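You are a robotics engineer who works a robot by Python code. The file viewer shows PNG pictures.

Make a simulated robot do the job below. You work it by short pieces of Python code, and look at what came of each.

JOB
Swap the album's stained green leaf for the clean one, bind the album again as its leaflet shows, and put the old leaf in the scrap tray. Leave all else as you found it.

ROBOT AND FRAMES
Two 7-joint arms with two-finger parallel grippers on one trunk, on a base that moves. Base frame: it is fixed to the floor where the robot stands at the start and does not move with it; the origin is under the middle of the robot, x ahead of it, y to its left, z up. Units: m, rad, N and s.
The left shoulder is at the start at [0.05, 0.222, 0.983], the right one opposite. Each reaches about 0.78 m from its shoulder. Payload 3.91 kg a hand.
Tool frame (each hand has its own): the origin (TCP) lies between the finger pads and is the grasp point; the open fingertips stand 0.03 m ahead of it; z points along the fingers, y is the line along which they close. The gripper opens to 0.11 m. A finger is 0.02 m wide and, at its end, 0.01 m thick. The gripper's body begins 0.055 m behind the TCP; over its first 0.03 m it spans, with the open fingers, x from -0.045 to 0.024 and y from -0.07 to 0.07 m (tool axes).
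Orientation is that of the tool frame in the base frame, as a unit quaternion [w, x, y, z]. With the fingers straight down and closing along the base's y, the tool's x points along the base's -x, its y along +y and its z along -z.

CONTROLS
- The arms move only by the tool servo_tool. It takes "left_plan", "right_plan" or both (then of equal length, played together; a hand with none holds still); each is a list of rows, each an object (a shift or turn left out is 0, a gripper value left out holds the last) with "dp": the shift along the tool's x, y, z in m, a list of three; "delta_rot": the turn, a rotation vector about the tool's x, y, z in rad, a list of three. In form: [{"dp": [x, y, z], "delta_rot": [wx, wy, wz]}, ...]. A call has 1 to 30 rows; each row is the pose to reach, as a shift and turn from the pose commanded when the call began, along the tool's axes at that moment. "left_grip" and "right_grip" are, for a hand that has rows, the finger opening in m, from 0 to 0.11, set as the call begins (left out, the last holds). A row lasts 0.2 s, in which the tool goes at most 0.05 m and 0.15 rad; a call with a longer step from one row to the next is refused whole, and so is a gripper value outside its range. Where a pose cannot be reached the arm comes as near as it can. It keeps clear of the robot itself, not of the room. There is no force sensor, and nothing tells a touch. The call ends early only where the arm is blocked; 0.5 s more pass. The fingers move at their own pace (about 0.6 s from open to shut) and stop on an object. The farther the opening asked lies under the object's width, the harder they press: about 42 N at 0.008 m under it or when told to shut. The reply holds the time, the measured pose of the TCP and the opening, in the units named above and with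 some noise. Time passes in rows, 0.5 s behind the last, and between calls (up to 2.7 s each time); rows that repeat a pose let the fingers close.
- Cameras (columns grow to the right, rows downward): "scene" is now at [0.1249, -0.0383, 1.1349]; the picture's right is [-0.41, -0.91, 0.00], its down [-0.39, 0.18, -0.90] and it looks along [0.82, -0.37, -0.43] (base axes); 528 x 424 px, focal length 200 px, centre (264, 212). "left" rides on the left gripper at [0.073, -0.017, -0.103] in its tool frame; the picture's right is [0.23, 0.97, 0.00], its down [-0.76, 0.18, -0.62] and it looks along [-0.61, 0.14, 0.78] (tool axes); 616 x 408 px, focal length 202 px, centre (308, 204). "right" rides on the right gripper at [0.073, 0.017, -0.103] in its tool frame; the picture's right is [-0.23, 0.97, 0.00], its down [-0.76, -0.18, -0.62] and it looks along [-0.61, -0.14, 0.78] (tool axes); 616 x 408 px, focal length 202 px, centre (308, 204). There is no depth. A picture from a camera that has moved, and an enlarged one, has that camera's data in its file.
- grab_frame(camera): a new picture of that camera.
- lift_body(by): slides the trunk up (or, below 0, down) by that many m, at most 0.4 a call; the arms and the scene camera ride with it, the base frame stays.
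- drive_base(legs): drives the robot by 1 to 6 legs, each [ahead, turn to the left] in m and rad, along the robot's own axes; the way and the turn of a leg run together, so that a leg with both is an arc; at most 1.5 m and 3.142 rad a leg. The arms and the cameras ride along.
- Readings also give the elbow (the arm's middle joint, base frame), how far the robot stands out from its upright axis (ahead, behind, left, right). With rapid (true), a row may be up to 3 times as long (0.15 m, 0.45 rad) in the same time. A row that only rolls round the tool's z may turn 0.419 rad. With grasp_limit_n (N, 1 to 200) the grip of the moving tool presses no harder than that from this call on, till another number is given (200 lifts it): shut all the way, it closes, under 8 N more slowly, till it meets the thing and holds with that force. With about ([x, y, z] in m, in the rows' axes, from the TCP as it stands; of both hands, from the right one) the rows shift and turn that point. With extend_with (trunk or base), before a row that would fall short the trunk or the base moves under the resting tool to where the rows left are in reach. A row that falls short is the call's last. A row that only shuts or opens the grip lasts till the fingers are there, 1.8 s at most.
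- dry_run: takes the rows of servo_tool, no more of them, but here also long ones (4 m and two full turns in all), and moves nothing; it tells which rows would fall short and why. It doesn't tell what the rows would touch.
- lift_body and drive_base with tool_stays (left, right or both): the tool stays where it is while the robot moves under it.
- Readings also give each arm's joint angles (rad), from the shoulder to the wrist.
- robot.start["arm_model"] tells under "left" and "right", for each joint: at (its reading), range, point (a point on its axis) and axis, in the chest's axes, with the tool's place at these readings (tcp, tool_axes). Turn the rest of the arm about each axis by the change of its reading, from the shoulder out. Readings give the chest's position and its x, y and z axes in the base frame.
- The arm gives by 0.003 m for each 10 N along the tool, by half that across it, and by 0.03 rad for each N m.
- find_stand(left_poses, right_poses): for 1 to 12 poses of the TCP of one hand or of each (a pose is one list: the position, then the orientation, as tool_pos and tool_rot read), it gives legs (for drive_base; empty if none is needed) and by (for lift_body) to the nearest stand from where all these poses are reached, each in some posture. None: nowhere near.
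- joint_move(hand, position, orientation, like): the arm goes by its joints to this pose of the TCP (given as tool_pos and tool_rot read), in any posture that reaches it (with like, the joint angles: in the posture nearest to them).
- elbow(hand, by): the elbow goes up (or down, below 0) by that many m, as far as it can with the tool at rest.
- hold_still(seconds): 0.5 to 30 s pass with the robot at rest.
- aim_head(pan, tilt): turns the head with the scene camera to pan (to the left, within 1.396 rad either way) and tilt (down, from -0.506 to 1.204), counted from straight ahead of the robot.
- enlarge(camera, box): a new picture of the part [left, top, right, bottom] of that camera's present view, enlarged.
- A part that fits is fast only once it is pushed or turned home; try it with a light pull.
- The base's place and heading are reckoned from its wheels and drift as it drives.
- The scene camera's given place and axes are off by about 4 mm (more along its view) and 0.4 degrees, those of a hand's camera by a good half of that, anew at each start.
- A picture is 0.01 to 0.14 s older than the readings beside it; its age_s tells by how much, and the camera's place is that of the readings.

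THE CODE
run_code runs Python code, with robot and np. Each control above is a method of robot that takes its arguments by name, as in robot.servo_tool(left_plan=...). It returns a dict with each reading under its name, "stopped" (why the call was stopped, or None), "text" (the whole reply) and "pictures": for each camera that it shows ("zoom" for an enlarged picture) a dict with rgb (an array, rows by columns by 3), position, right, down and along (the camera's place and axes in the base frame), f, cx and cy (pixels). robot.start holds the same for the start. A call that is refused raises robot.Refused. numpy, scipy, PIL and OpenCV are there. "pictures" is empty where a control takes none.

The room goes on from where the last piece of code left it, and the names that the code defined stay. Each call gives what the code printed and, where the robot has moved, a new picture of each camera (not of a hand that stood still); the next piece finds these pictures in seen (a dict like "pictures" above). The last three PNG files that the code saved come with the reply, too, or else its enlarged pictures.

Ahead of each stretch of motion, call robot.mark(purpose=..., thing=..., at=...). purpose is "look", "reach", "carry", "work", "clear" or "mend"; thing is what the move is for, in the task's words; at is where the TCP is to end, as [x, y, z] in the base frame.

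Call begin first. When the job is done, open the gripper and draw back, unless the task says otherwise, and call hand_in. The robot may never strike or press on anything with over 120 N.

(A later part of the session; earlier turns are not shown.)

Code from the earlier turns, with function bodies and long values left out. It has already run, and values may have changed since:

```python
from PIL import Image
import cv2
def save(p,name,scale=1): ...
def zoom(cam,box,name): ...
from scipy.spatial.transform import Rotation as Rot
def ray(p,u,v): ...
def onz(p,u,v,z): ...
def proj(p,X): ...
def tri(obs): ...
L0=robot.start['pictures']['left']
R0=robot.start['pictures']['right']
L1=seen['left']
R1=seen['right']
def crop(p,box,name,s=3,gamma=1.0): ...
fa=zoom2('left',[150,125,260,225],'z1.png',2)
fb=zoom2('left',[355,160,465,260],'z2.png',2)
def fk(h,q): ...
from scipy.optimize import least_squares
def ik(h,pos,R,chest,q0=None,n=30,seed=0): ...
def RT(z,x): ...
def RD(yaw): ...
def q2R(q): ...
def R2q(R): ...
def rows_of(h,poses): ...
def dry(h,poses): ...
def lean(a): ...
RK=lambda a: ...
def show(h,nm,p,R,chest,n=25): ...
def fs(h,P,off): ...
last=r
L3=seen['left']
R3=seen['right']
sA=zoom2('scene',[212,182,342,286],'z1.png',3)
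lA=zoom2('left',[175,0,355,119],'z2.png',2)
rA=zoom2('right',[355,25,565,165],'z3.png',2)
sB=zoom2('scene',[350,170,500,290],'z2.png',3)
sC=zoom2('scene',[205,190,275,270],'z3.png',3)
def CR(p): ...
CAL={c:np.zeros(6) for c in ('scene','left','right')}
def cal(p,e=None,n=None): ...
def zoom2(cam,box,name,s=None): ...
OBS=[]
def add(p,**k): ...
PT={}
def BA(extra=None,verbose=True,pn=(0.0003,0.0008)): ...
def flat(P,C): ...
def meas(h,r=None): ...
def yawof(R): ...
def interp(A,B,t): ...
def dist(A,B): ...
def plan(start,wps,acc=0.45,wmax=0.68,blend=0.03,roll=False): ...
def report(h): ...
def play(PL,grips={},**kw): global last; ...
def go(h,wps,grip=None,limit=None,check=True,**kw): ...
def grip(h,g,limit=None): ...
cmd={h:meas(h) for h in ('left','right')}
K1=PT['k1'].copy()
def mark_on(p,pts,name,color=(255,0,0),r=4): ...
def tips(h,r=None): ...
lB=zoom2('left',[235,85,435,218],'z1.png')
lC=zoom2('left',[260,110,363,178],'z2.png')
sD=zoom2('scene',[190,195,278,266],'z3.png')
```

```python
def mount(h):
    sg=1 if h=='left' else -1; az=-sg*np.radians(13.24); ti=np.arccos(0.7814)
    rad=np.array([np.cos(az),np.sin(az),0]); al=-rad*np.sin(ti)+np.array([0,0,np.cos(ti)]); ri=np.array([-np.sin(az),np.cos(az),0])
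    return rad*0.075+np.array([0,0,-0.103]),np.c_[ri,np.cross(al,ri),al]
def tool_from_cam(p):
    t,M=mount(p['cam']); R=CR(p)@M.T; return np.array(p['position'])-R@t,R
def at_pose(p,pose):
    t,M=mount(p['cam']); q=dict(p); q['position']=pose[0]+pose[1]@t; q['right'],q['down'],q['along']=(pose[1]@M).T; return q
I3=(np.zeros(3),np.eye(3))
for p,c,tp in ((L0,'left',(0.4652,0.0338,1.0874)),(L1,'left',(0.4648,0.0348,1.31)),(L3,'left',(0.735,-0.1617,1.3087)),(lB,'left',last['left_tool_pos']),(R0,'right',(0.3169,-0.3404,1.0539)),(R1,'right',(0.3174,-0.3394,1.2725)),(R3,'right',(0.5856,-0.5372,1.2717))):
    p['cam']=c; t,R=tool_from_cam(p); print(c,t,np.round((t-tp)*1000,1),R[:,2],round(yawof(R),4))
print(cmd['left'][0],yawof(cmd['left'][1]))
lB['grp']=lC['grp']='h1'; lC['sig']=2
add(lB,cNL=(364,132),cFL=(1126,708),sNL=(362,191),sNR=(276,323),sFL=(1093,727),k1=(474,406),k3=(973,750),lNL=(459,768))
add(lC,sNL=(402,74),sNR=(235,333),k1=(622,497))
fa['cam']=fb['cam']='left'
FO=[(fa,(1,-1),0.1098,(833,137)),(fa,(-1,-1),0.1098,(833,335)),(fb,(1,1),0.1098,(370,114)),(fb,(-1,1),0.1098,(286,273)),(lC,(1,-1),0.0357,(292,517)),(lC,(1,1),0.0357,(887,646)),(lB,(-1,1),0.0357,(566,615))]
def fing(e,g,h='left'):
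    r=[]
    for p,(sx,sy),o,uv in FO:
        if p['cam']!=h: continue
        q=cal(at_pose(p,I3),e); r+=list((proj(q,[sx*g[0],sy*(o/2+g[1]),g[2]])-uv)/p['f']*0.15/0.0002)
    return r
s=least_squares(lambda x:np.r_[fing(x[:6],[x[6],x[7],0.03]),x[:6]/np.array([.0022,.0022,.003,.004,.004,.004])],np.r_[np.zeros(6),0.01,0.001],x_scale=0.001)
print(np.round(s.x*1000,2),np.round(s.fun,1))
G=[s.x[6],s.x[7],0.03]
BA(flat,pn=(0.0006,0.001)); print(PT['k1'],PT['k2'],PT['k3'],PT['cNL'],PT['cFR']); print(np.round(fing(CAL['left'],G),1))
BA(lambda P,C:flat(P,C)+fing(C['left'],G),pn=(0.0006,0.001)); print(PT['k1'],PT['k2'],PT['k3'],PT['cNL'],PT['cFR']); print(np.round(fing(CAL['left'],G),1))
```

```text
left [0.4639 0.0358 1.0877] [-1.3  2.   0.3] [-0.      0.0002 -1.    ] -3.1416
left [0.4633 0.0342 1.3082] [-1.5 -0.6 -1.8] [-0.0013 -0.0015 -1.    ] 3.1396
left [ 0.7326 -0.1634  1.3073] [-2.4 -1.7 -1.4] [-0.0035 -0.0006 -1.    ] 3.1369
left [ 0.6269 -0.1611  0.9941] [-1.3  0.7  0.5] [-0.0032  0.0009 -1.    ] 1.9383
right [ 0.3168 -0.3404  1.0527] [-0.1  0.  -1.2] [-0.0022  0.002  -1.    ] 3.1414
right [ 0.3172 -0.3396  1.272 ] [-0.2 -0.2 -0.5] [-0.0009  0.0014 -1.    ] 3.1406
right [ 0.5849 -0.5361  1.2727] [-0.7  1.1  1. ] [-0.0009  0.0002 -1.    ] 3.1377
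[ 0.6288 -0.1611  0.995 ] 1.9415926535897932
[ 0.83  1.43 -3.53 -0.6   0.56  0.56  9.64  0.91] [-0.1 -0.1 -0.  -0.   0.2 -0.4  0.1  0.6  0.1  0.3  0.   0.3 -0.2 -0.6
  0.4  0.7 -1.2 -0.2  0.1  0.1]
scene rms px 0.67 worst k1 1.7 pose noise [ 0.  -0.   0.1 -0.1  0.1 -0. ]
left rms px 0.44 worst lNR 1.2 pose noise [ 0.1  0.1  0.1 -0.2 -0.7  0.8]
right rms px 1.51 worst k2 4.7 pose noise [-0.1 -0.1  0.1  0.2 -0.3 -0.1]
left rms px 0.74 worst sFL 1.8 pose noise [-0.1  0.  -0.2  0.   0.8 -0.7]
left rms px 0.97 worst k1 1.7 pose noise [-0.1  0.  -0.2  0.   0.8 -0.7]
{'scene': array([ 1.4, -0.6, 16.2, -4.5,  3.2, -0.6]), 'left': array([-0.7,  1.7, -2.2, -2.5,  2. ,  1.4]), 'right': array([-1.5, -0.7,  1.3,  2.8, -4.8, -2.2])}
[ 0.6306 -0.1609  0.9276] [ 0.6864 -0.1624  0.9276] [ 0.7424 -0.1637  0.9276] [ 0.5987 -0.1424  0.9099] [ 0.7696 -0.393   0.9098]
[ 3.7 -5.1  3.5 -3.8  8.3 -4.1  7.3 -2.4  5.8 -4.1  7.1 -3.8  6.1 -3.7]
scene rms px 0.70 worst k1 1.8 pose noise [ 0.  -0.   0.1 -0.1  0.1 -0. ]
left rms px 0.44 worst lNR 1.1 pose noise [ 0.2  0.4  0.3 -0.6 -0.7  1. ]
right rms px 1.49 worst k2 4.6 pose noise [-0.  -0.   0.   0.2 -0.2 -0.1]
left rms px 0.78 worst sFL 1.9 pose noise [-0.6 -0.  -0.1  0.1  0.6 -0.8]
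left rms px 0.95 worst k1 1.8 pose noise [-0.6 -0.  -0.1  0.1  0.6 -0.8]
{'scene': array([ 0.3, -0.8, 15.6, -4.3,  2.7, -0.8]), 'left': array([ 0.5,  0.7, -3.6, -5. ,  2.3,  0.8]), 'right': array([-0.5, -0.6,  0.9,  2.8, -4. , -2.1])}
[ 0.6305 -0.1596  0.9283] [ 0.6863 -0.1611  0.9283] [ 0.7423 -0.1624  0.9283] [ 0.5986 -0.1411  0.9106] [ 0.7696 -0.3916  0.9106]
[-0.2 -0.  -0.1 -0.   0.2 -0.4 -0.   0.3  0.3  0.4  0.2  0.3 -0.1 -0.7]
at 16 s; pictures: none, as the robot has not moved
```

```python
_zoom=zoom2
def zoom2(cam,box,name,s=None):
    p=_zoom(cam,box,name,s); p['grp']=(cam,last['time'])
    if cam!='scene':
        p['rep']=(p['position'],CR(p)); p.update({k:v for k,v in at_pose(p,cmd[cam]).items() if k in('position','right','down','along')}); p['pose']=cmd[cam]
    return p
def setpose(p,pose):
    p.update({k:v for k,v in at_pose(p,pose).items() if k in('position','right','down','along')}); p['pose']=pose
L3pose=(np.array([0.735,-0.1617,1.3087]),q2R([0,0.002,1,0]))
setpose(lA,L3pose); setpose(lB,cmd['left']); setpose(lC,cmd['left']); setpose(rA,cmd['right'])
lA['grp']='h0'
OBS[:]=[o for o in OBS if not (o[0] is rA and o[1]=='k2')]
EX=lambda P,C:flat(P,C)+fing(C['left'],G)
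BA(EX,pn=(0.0003,0.001))
for n in ['k1','k2','k3','cNL','cFL','cFR','cNR','sNL','sNR','sFL','sFR']: print(n,PT[n])
print(np.linalg.norm(PT['cNL']-PT['cFL']),np.linalg.norm(PT['cFR']-PT['cFL']),np.linalg.norm(PT['k1']-PT['k3'])/2)
q=cal(lC); print('knob from last view', [onz(q,622,497,z) for z in (0.928,0.929,0.93)])
print('dia',np.linalg.norm(onz(q,450,470,0.928)-onz(q,792,500,0.928)))
```

```text
scene rms px 0.64 worst k1 1.7 pose noise [ 0.  -0.   0.  -0.1  0.  -0. ]
left rms px 0.43 worst lNR 1.1 pose noise [-0.1  0.   0.1 -0.3 -0.9  0.2]
right rms px 1.32 worst k3 3.7 pose noise [ 0.   0.  -0.   0.1 -0.1 -0.2]
left rms px 0.69 worst sFL 1.7 pose noise [-0.1 -0.1 -0.1  0.3  0.6 -0.2]
left rms px 0.93 worst k1 1.7 pose noise [-0.1 -0.1 -0.1  0.3  0.6 -0.2]
{'scene': array([ 0.1, -3.5, 15.6, -4.8,  2. , -1.2]), 'left': array([ 0.8,  1.2, -3.6, -2.3,  0.6,  0.6]), 'right': array([ 0.2,  1.1, -0.2,  2. , -1.8, -3.6])}
k1 [ 0.6329 -0.1592  0.9292]
k2 [ 0.6889 -0.1605  0.9293]
k3 [ 0.7448 -0.1618  0.9292]
cNL [ 0.6009 -0.1407  0.9114]
cFL [ 0.7775 -0.1445  0.9114]
cFR [ 0.7723 -0.3915  0.9114]
cNR [ 0.5955 -0.3875  0.9113]
sNL [ 0.6047 -0.1466  0.9145]
sNR [ 0.6041 -0.1705  0.9144]
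sFL [ 0.7735 -0.1502  0.9145]
sFR [ 0.7731 -0.174   0.9145]
0.17662653190771688 0.24709761495217927 0.05597402101828541
knob from last view [array([ 0.6334, -0.1598,  0.928 ]), array([ 0.6332, -0.1594,  0.929 ]), array([ 0.6329, -0.1591,  0.93  ])]
dia 0.026088437645832706
at 16 s; pictures: none, as the robot has not moved
```

```python
K1=PT['k1'].copy(); Y0=np.pi-1.2
go('left',[((K1[0],K1[1],0.972),RD(Y0),0.12),((K1[0],K1[1],0.9485),RD(Y0),0.06)])
lD=zoom2('left',[255,125,358,193],'z2.png')
mark_on(lD,[cmd['left'][0]+cmd['left'][1]@np.array([x,y,0.03]) for x in (-G[0],G[0]) for y in (-0.0179-G[1],0.0179+G[1])]+[PT['k1'],PT['k2'],PT['sNL'],PT['sNR']],'z2.png')
lE=zoom2('left',[200,70,460,242],'z1.png')
mark_on(lE,[PT[n] for n in ['k1','k2','k3','cNL','cFL','sNL','sNR','sFL','sFR']],'z1.png')
```

```text
left t 17.1 pos [ 0.6315 -0.1607  0.95  ] err mm [-1.4 -1.5  1.5] mrad [-1.6  1.1 -2.6] open 0.0357 q [1.611, 0.38, -1.827, 1.916, -1.616, 1.33, -2.803] elbow [0.6067, 0.1174, 1.2078] chest z 1.2018
at 17 s; pictures: scene, left, z2.png, z1.png
```

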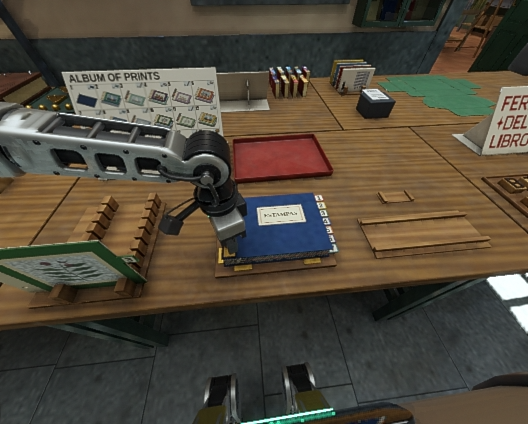

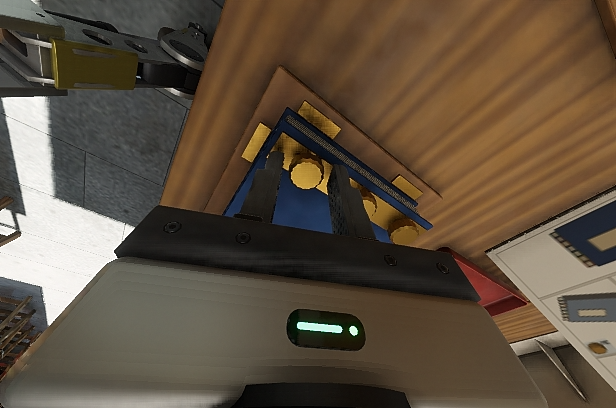

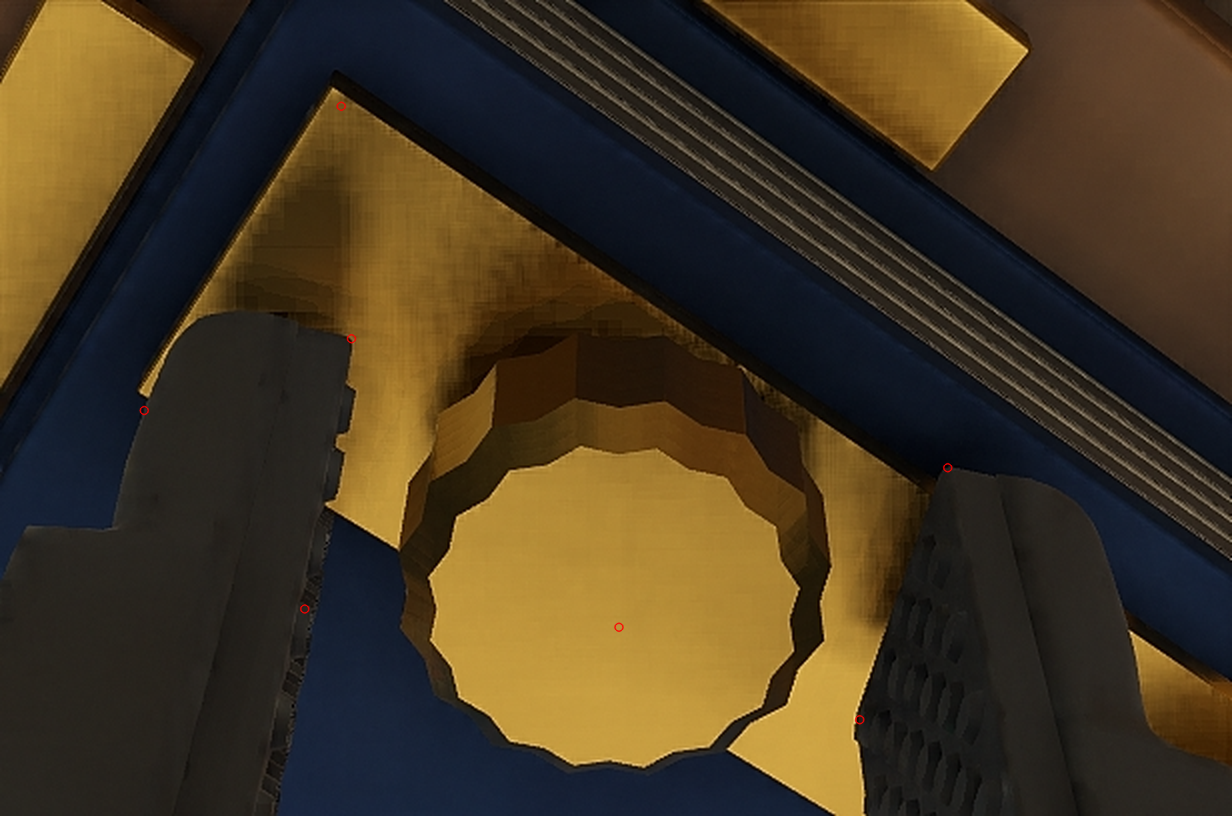

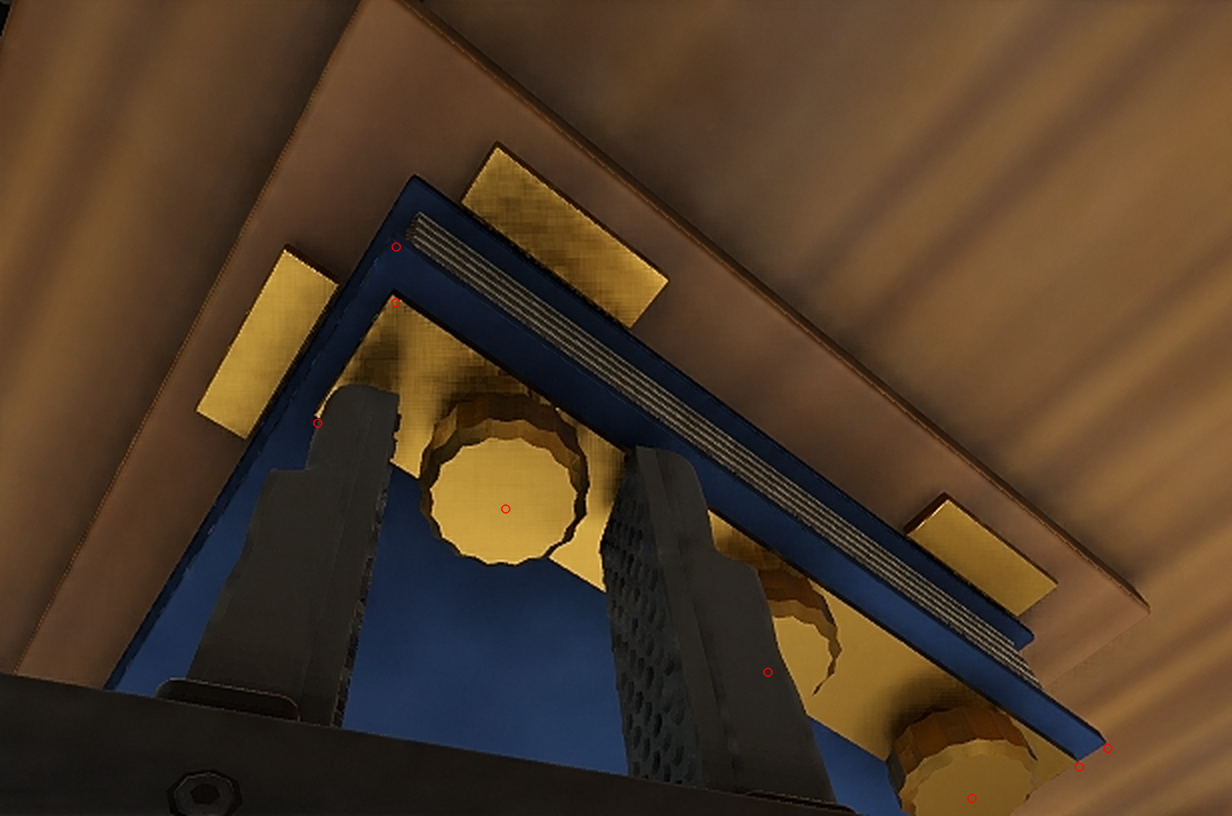

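```python
g_=robot.grab_frame(camera='left'); print(g_['text'])
lD2=zoom2('left',[255,125,358,193],'z2.png')
mark_on(lD2,[PT['k1'],PT['k2'],PT['sNL'],PT['sNR']],'z2.png')
lE2=zoom2('left',[200,70,460,242],'z1.png')
```

```text
taken
at 17 s; pictures: z2.png, z1.png
```

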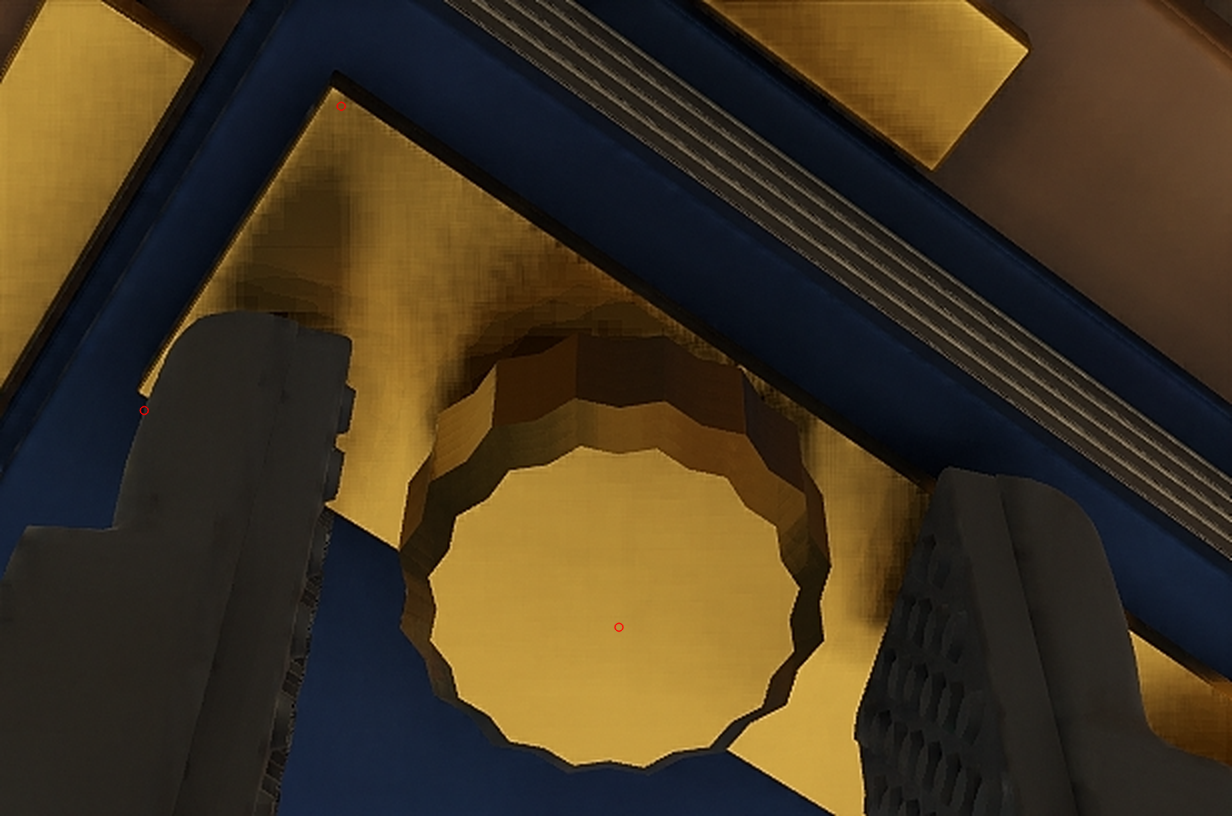

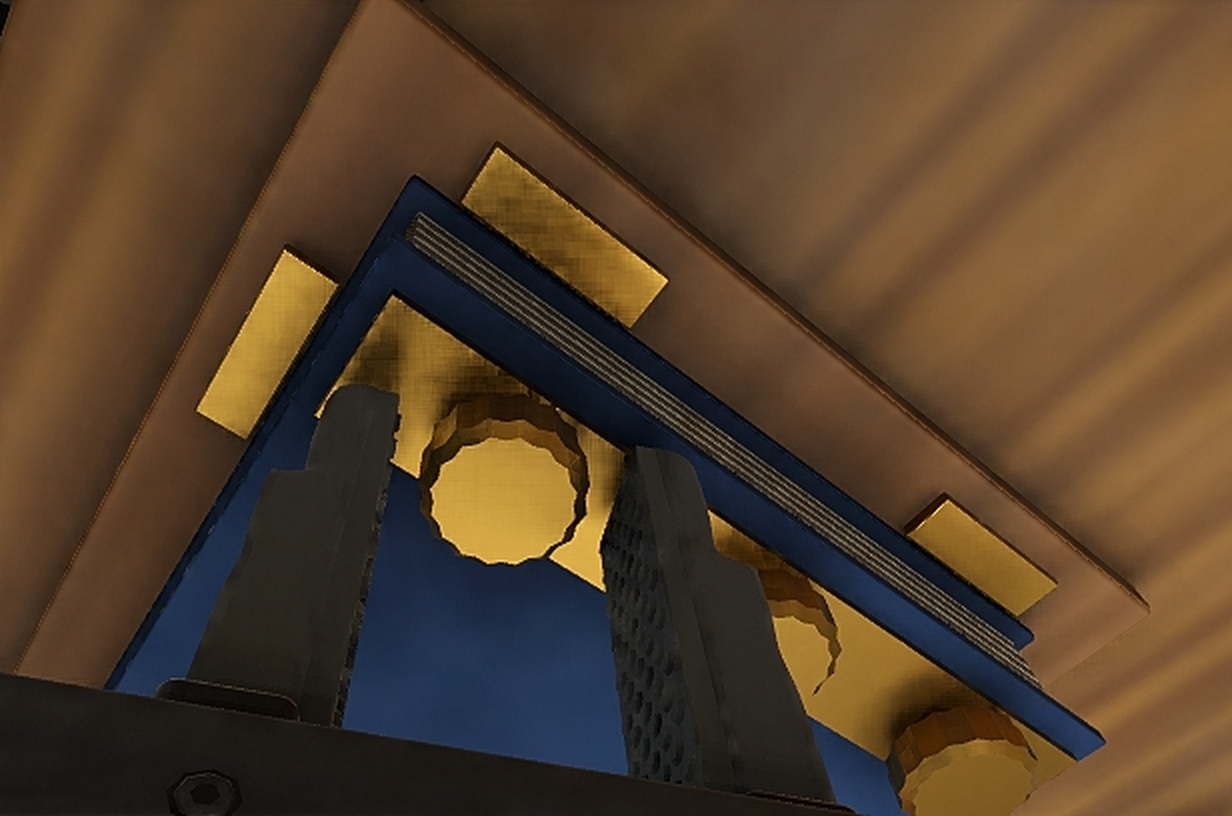

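```python
add(lE,cNL=(395,239),cFL=(1106,742),sNL=(393,294),sNR=(315,415),k1=(504,500),sFL=(1078,760))
add(lD,sNL=(333,87),sNR=(137,391),k1=(614,609)); lD['sig']=2
# fixed marks: brass stops on the board
add(lE,bLa=(497,147),bLb=(668,283),bLc=(947,498),bLd=(1057,584),bNa=(286,249),bNb=(196,410))
add(lB,bLa=(465,44),bLb=(647,194),bLc=(954,445),bLd=(1080,547),bNa=(237,158),bNb=(132,338))
add(lA,bLa=(1118,115),bLb=(1077,286),bLc=(999,581),bLd=(969,702))
add(sA,bLa=(78,994),bLb=(86,810),bLc=(102,489),bLd=(108,350),bNa=(274,1084),bNb=(487,1066))
add(rA,bNa=(850,66),bNb=(715,99))
def pnp(pobs,pri=(0.003,0.004)):
    # pobs: [(picture,X,uv)], all of one hand at one time -> tool pose
    P0=pobs[0][0]['pose']
    def pose(x): return P0[0]+x[:3],Rot.from_rotvec(x[3:]).as_matrix()@P0[1]
    def f(x): return np.r_[np.concatenate([(proj(cal(at_pose(p,pose(x))),X)-uv)/p.get('sig',1.2) for p,X,uv in pobs]),x[:3]/pri[0],x[3:]/pri[1]]
    s=least_squares(f,np.zeros(6),x_scale=0.001); return pose(s.x),s.x,np.sqrt(np.mean(s.fun[:-6]**2))
BA(EX,pn=(0.001,0.002))
for g in ('h0','h1',lE['grp']):
    P,x,rm=pnp([(p,PT[n],uv) for p,n,uv in OBS if p.get('grp')==g]); print(g,P[0],np.round(x*1000,1),rm)
pp=dict(lE); pp['position']=lE['rep'][0]; pp['right'],pp['down'],pp['along']=lE['rep'][1].T
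print('cam-derived',tool_from_cam(pp)[0],'tool reading',last['left_tool_pos'],'fk',fk('left',last['left_joint angles'])[0]+last['chest position'])
for n in ['k1','k2','k3','cNL','cFL','cFR','sNL']: print(n,PT[n])
print('knob in tool',P[1].T@(PT['k1']-P[0]))
```

```text
scene rms px 0.67 worst k1 1.8 pose noise [ 0.  -0.1  0.3 -0.2  0.1 -0. ]
left rms px 0.54 worst bLb 1.6 pose noise [-0.3  0.2  0.1 -0.9 -0.8  0.5]
right rms px 1.30 worst k3 4.0 pose noise [ 0.   0.2 -0.1  0.4 -0.6 -0.9]
left rms px 0.74 worst sFL 1.9 pose noise [-0.4 -0.9 -0.1  0.7  0.5 -1.2]
left rms px 0.76 worst k1 1.1 pose noise [-0.4 -0.9 -0.1  0.7  0.5 -1.2]
left rms px 0.65 worst bLb 1.5 pose noise [ 0.   0.3 -0.2  0.5  0.1  1.2]
left rms px 0.99 worst k1 1.8 pose noise [ 0.   0.3 -0.2  0.5  0.1  1.2]
{'scene': array([ 0.2, -1.3, 15.2, -2.3,  1.5, -0.5]), 'left': array([ 0.6,  1.5, -3.5, -0.1,  1.5,  1.2]), 'right': array([ 0.1,  0.8, -0.9,  1.8, -2.5, -3.7])}
h0 [ 0.7353 -0.1622  1.3088] [ 0.3 -0.5  0.1  0.3 -1.3 -0.9] 0.44880888271770847
h1 [ 0.628  -0.1606  0.9945] [-0.7  0.5 -0.5  0.4  0.5  1.5] 0.5783232678670622
('left', 17.1) [ 0.633  -0.1592  0.9488] [ 0.1 -0.1  0.3  1.8 -0.3 -1. ] 0.5196082868657602
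cam-derived [ 0.6311 -0.16    0.9474] tool reading [0.6315, -0.1607, 0.95] fk [ 0.6325 -0.1596  0.9489]
k1 [ 0.6324 -0.1589  0.9282]
k2 [ 0.6886 -0.1603  0.9282]
k3 [ 0.7446 -0.1615  0.9281]
cNL [ 0.6004 -0.1403  0.9103]
cFL [ 0.7774 -0.1441  0.9103]
cFR [ 0.7721 -0.3917  0.9103]
sNL [ 0.604  -0.1463  0.9135]
knob in tool [ 0.0005 -0.0005  0.0207]
at 17 s; pictures: none, as the robot has not moved
```

```python
def fkpose(h,r=None):
    r=r or last; p,R,_=fk(h,r[h+'_joint angles']); C=np.array(r['chest axes']).T
    return C@p+np.array(r['chest position']),C@R
_rep=report
def report(h):
    p,R=meas(h); e=Rot.from_matrix(R@cmd[h][1].T).as_rotvec(); pf,Rf=fkpose(h)
    print(h,'t',last['time'],'cmd',cmd[h][0],'err',np.round((p-cmd[h][0])*1000,1),'fk err',np.round((pf-cmd[h][0])*1000,1),'mrad',np.round(e*1000,1),np.round(Rot.from_matrix(Rf@cmd[h][1].T).as_rotvec()*1000,1),'open',last[h+'_opening'],'\n    q',last[h+'_joint angles'],'elbow',last[h+'_elbow'],'chest z',last['chest position'][2],'STOP '+str(last['stopped']) if last['stopped'] else '')
KP=np.array([0.6324,-0.1589,0.9477])
robot.mark(purpose='work',thing='unscrew the near knob',at=list(map(float,KP)))
play({'left':[(KP,RD(Y0))]*3},{'left':0.012})
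w0=zoom2('left',[255,125,358,193],'z1.png')
def turn(h,p1,dyaw,rate=0.36,g=None,limit=None):
    p0,R0_=cmd[h]; n=max(2,int(np.ceil(abs(dyaw)/rate))+1)
    w=np.ones(n); w[0]=w[-1]=0.5; t=np.cumsum(w)/w.sum()
    play({h:[(p0+(np.array(p1)-p0)*k,Rot.from_rotvec([0,0,dyaw*k]).as_matrix()@R0_) for k in t]},{h:g},**({} if limit is None else dict(grasp_limit_n=limit)))
turn('left',KP+[0,0,0.0003],1.5,rate=0.25)
w1=zoom2('left',[255,125,358,193],'z2.png')
w2=zoom2('scene',[190,195,278,266],'z3.png')
mark_on(w2,[PT[n] for n in ['k1','k2','k3','cNL','cFL','sNL','sNR','sFL','sFR']],'z3.png')
```

```text
left t 18.1 cmd [ 0.6324 -0.1589  0.9477] err [-1.3 -1.8  2.3] fk err [-0.  -1.4  1.3] mrad [-4.4  0.6 -1. ] [-3.3  0.8  0.4] open 0.0246 
    q [1.611, 0.384, -1.827, 1.92, -1.618, 1.328, -2.801] elbow [0.6064, 0.1187, 1.2059] chest z 1.2018 
left t 19.9 cmd [ 0.6324 -0.1589  0.948 ] err [-1.3 -1.3  2.2] fk err [-0.8 -1.1  1.2] mrad [ 2.6 -3.7 -0.9] [ 1.  -2.1 -0.1] open 0.0246 
    q [1.614, 0.386, -1.812, 1.925, -1.614, 1.347, -1.299] elbow [0.6015, 0.1193, 1.2031] chest z 1.1967
at 20 s; pictures: scene, left, z1.png, z2.png, z3.png
```

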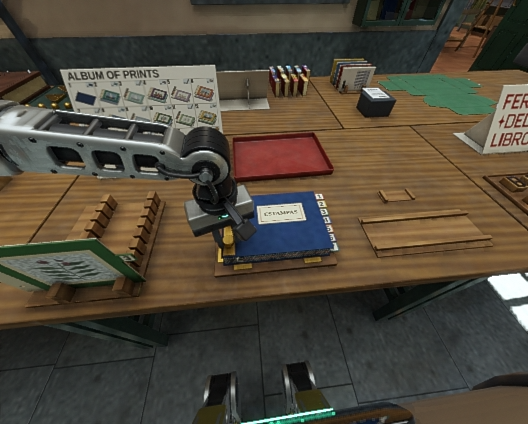

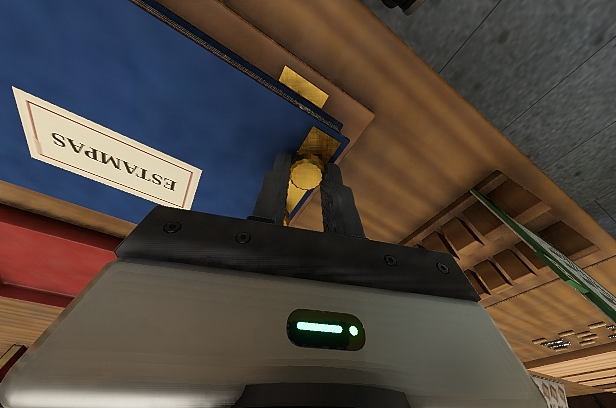

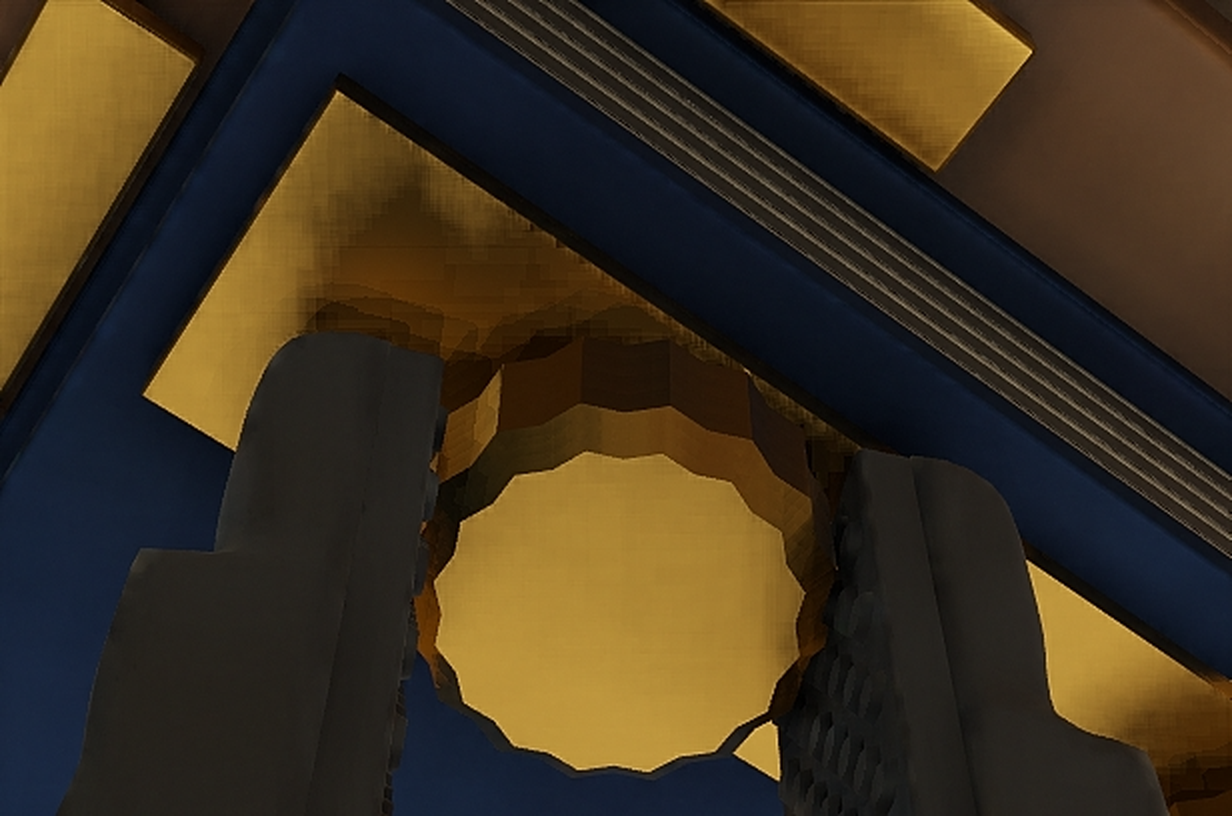

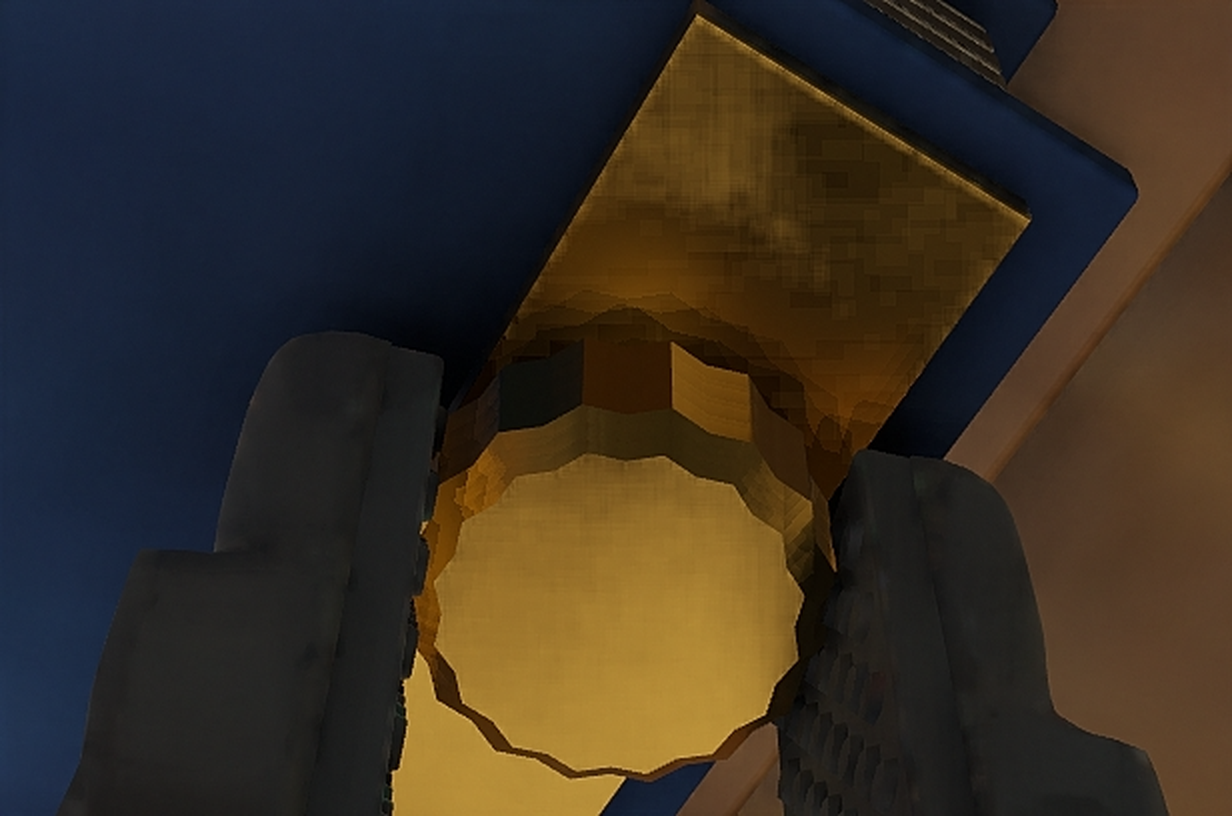

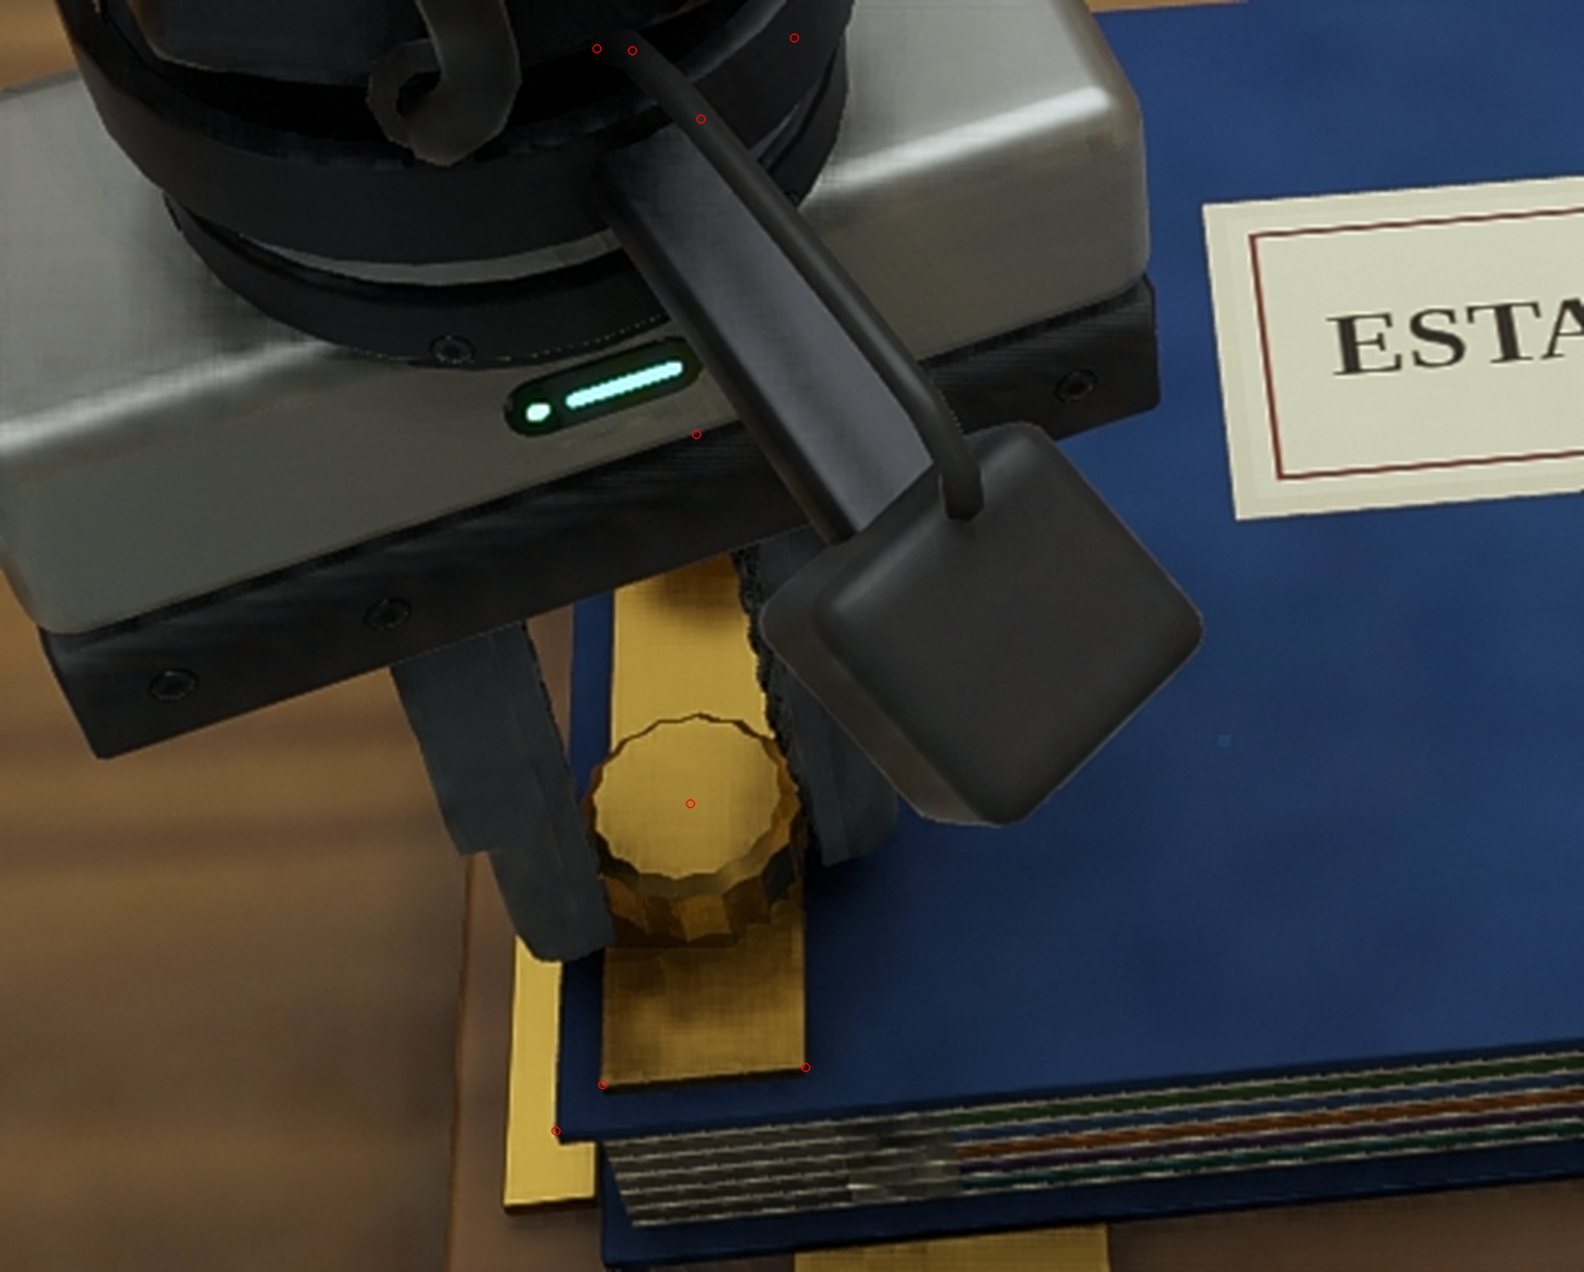

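```python
w1b=zoom2('left',[230,40,420,166],'z1.png')
mark_on(w1b,[PT[n] for n in ['cNL','sNL','sNR','bNa','bNb','bLa','bLb']],'z1.png')
turn('left',KP+[0,0,0.003],1.5,rate=0.3)
w3=zoom2('left',[200,70,460,242],'z2.png')
mark_on(w3,[PT[n] for n in ['k2','k3','cNL','cFL','sNL','sNR','sFL','sFR','bNa','bNb','lNL','lFL']],'z2.png')
w4=zoom2('scene',[190,210,278,281],'z3.png')
mark_on(w4,[PT[n] for n in ['k1','k2','k3','cNL','cFL','sNL','sNR','sFL','sFR','bNa','bNb','bLa']],'z3.png')
```

```text
left t 21.4 cmd [ 0.6324 -0.1589  0.9507] err [-0.9  0.4 -2. ] fk err [-2.  -0.6 -1.8] mrad [4.1 1.9 1.8] [3.5 3.1 1.2] open 0.0246 
    q [1.585, 0.391, -1.784, 1.923, -1.628, 1.375, 0.199] elbow [0.6022, 0.1195, 1.1992] chest z 1.1973
at 21 s; pictures: scene, left, z1.png, z2.png, z3.png
```

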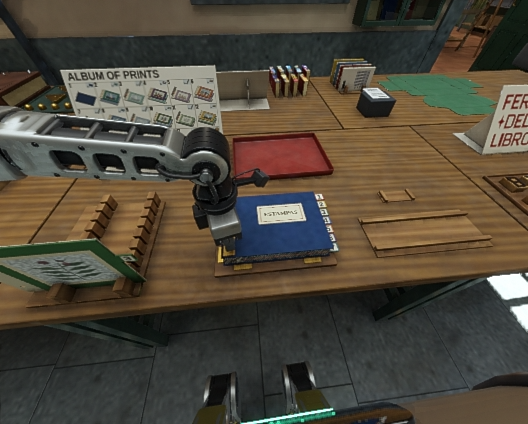

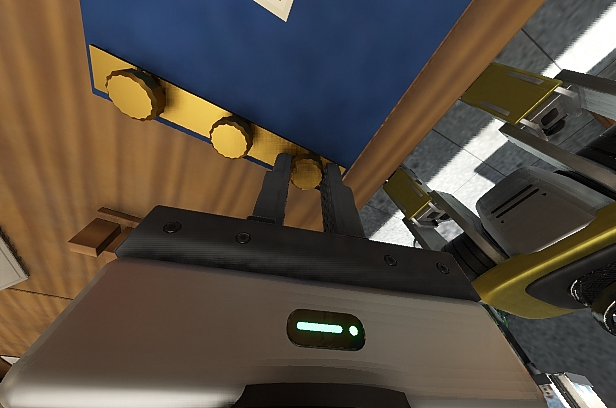

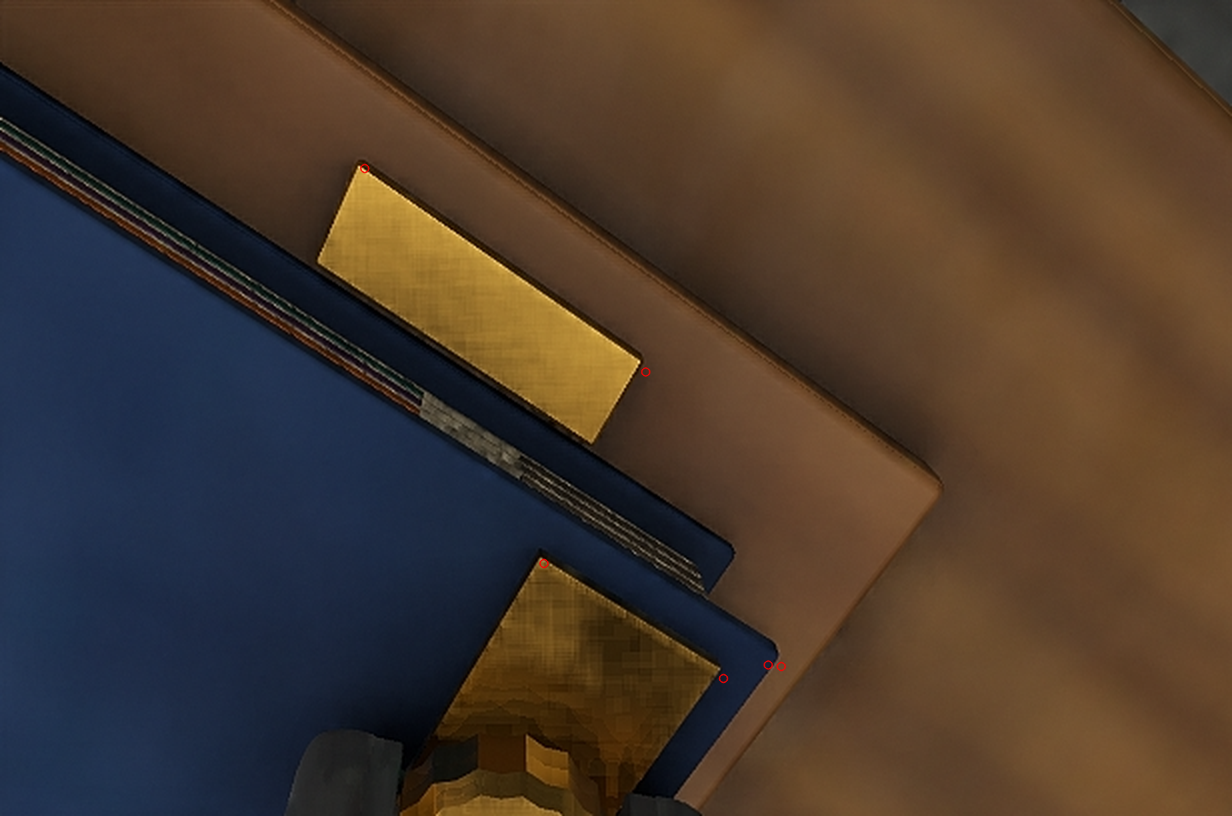

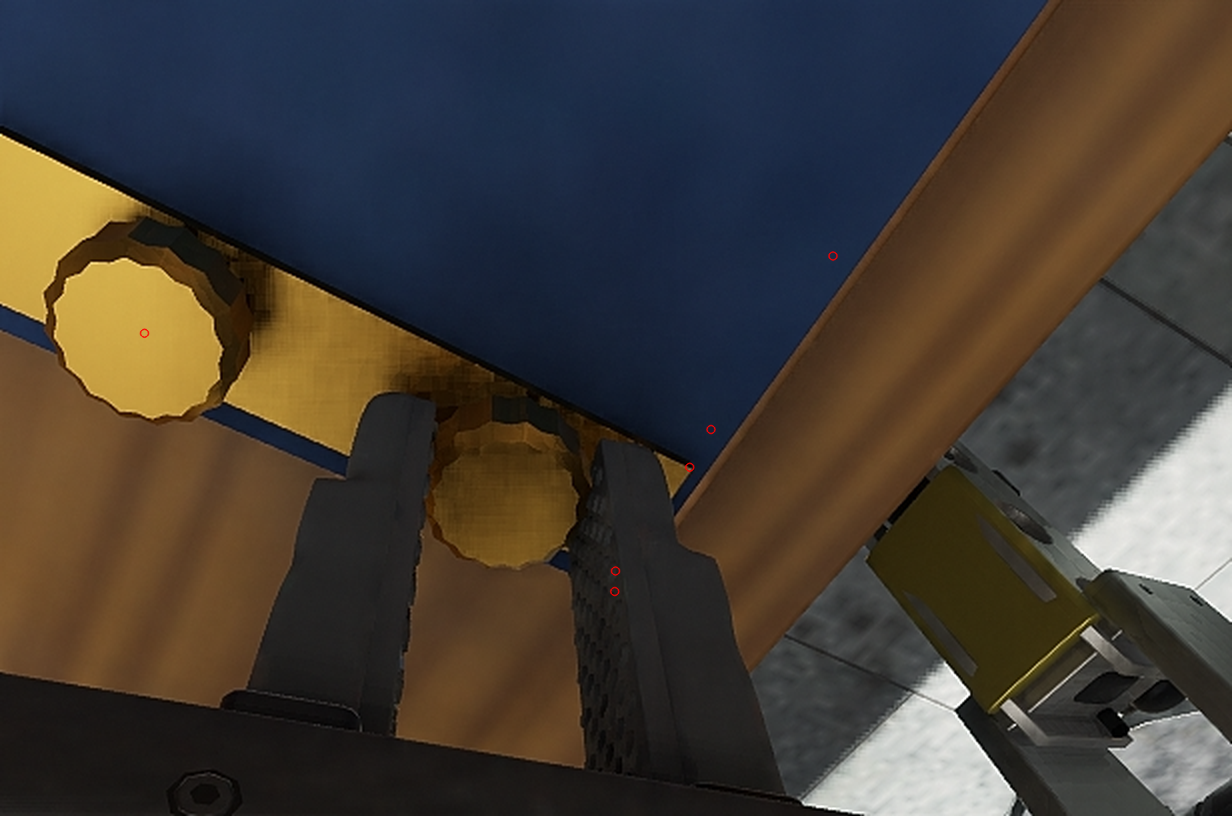

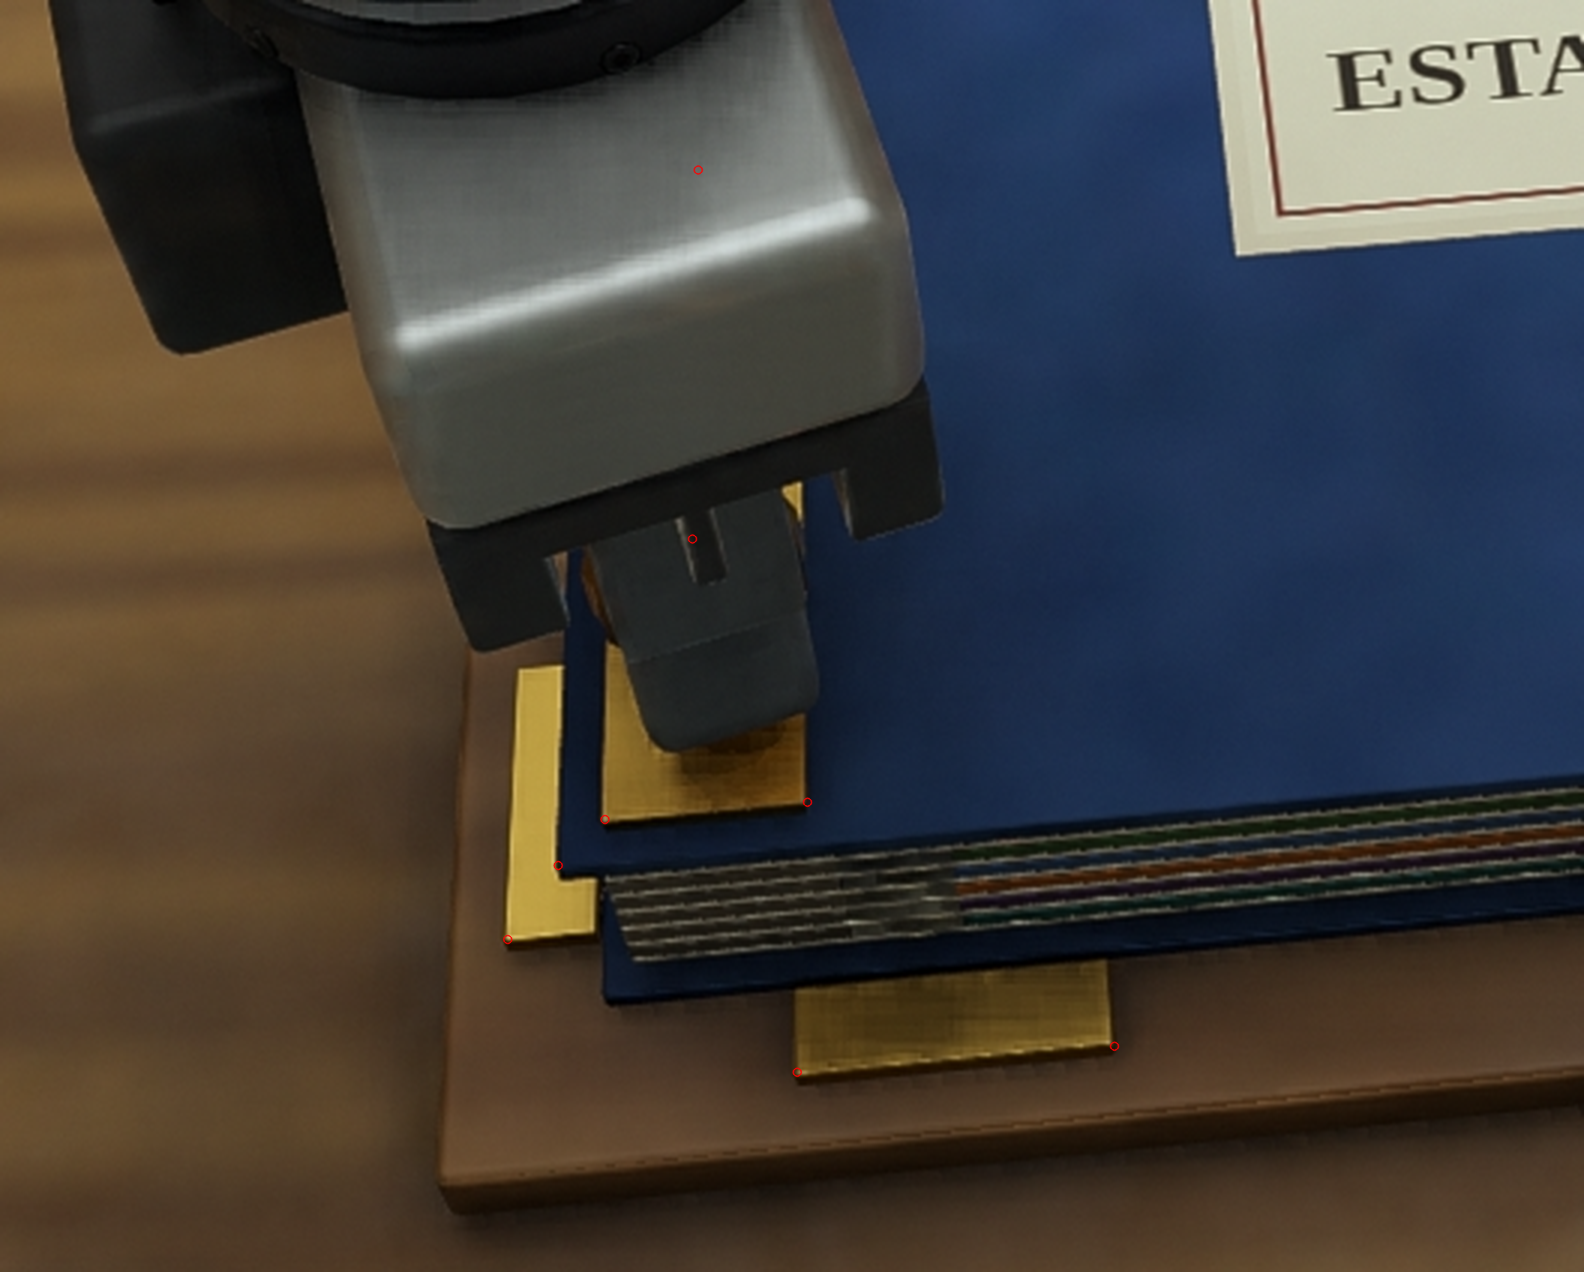

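```python
w5=zoom2('left',[70,0,370,198],'z1.png')
w6=zoom2('left',[255,125,358,193],'z2.png')
rB=zoom2('right',[470,20,573,88],'z3.png')
w0['sig']=2;w1['sig']=2
for nm,ob in dict(w0=[(w0,PT['sNL'],(337,91)),(w0,PT['sNR'],(142,395)),(w0,PT['bLb'],(1033,50))],
   w1=[(w1b,PT['sNL'],(721,670)),(w1b,PT['sNR'],(541,556)),(w1b,PT['bNa'],(642,362)),(w1b,PT['bNb'],(359,163)),(w1b,PT['cNL'],(779,657))]).items():
    P,x,rm=pnp(ob); print(nm,P[0],np.round(x*1000,1),rm)
```

```text
w0 [ 0.6326 -0.1592  0.9487] [ 0.2 -0.3  1.  -2.  -2.8 -3.6] 0.370415098055632
w1 [ 0.6328 -0.1586  0.9486] [ 0.4  0.3  0.6  2.6 -0.8 -6.2] 0.598393309441931
at 21 s; pictures: z1.png, z2.png, z3.png
```

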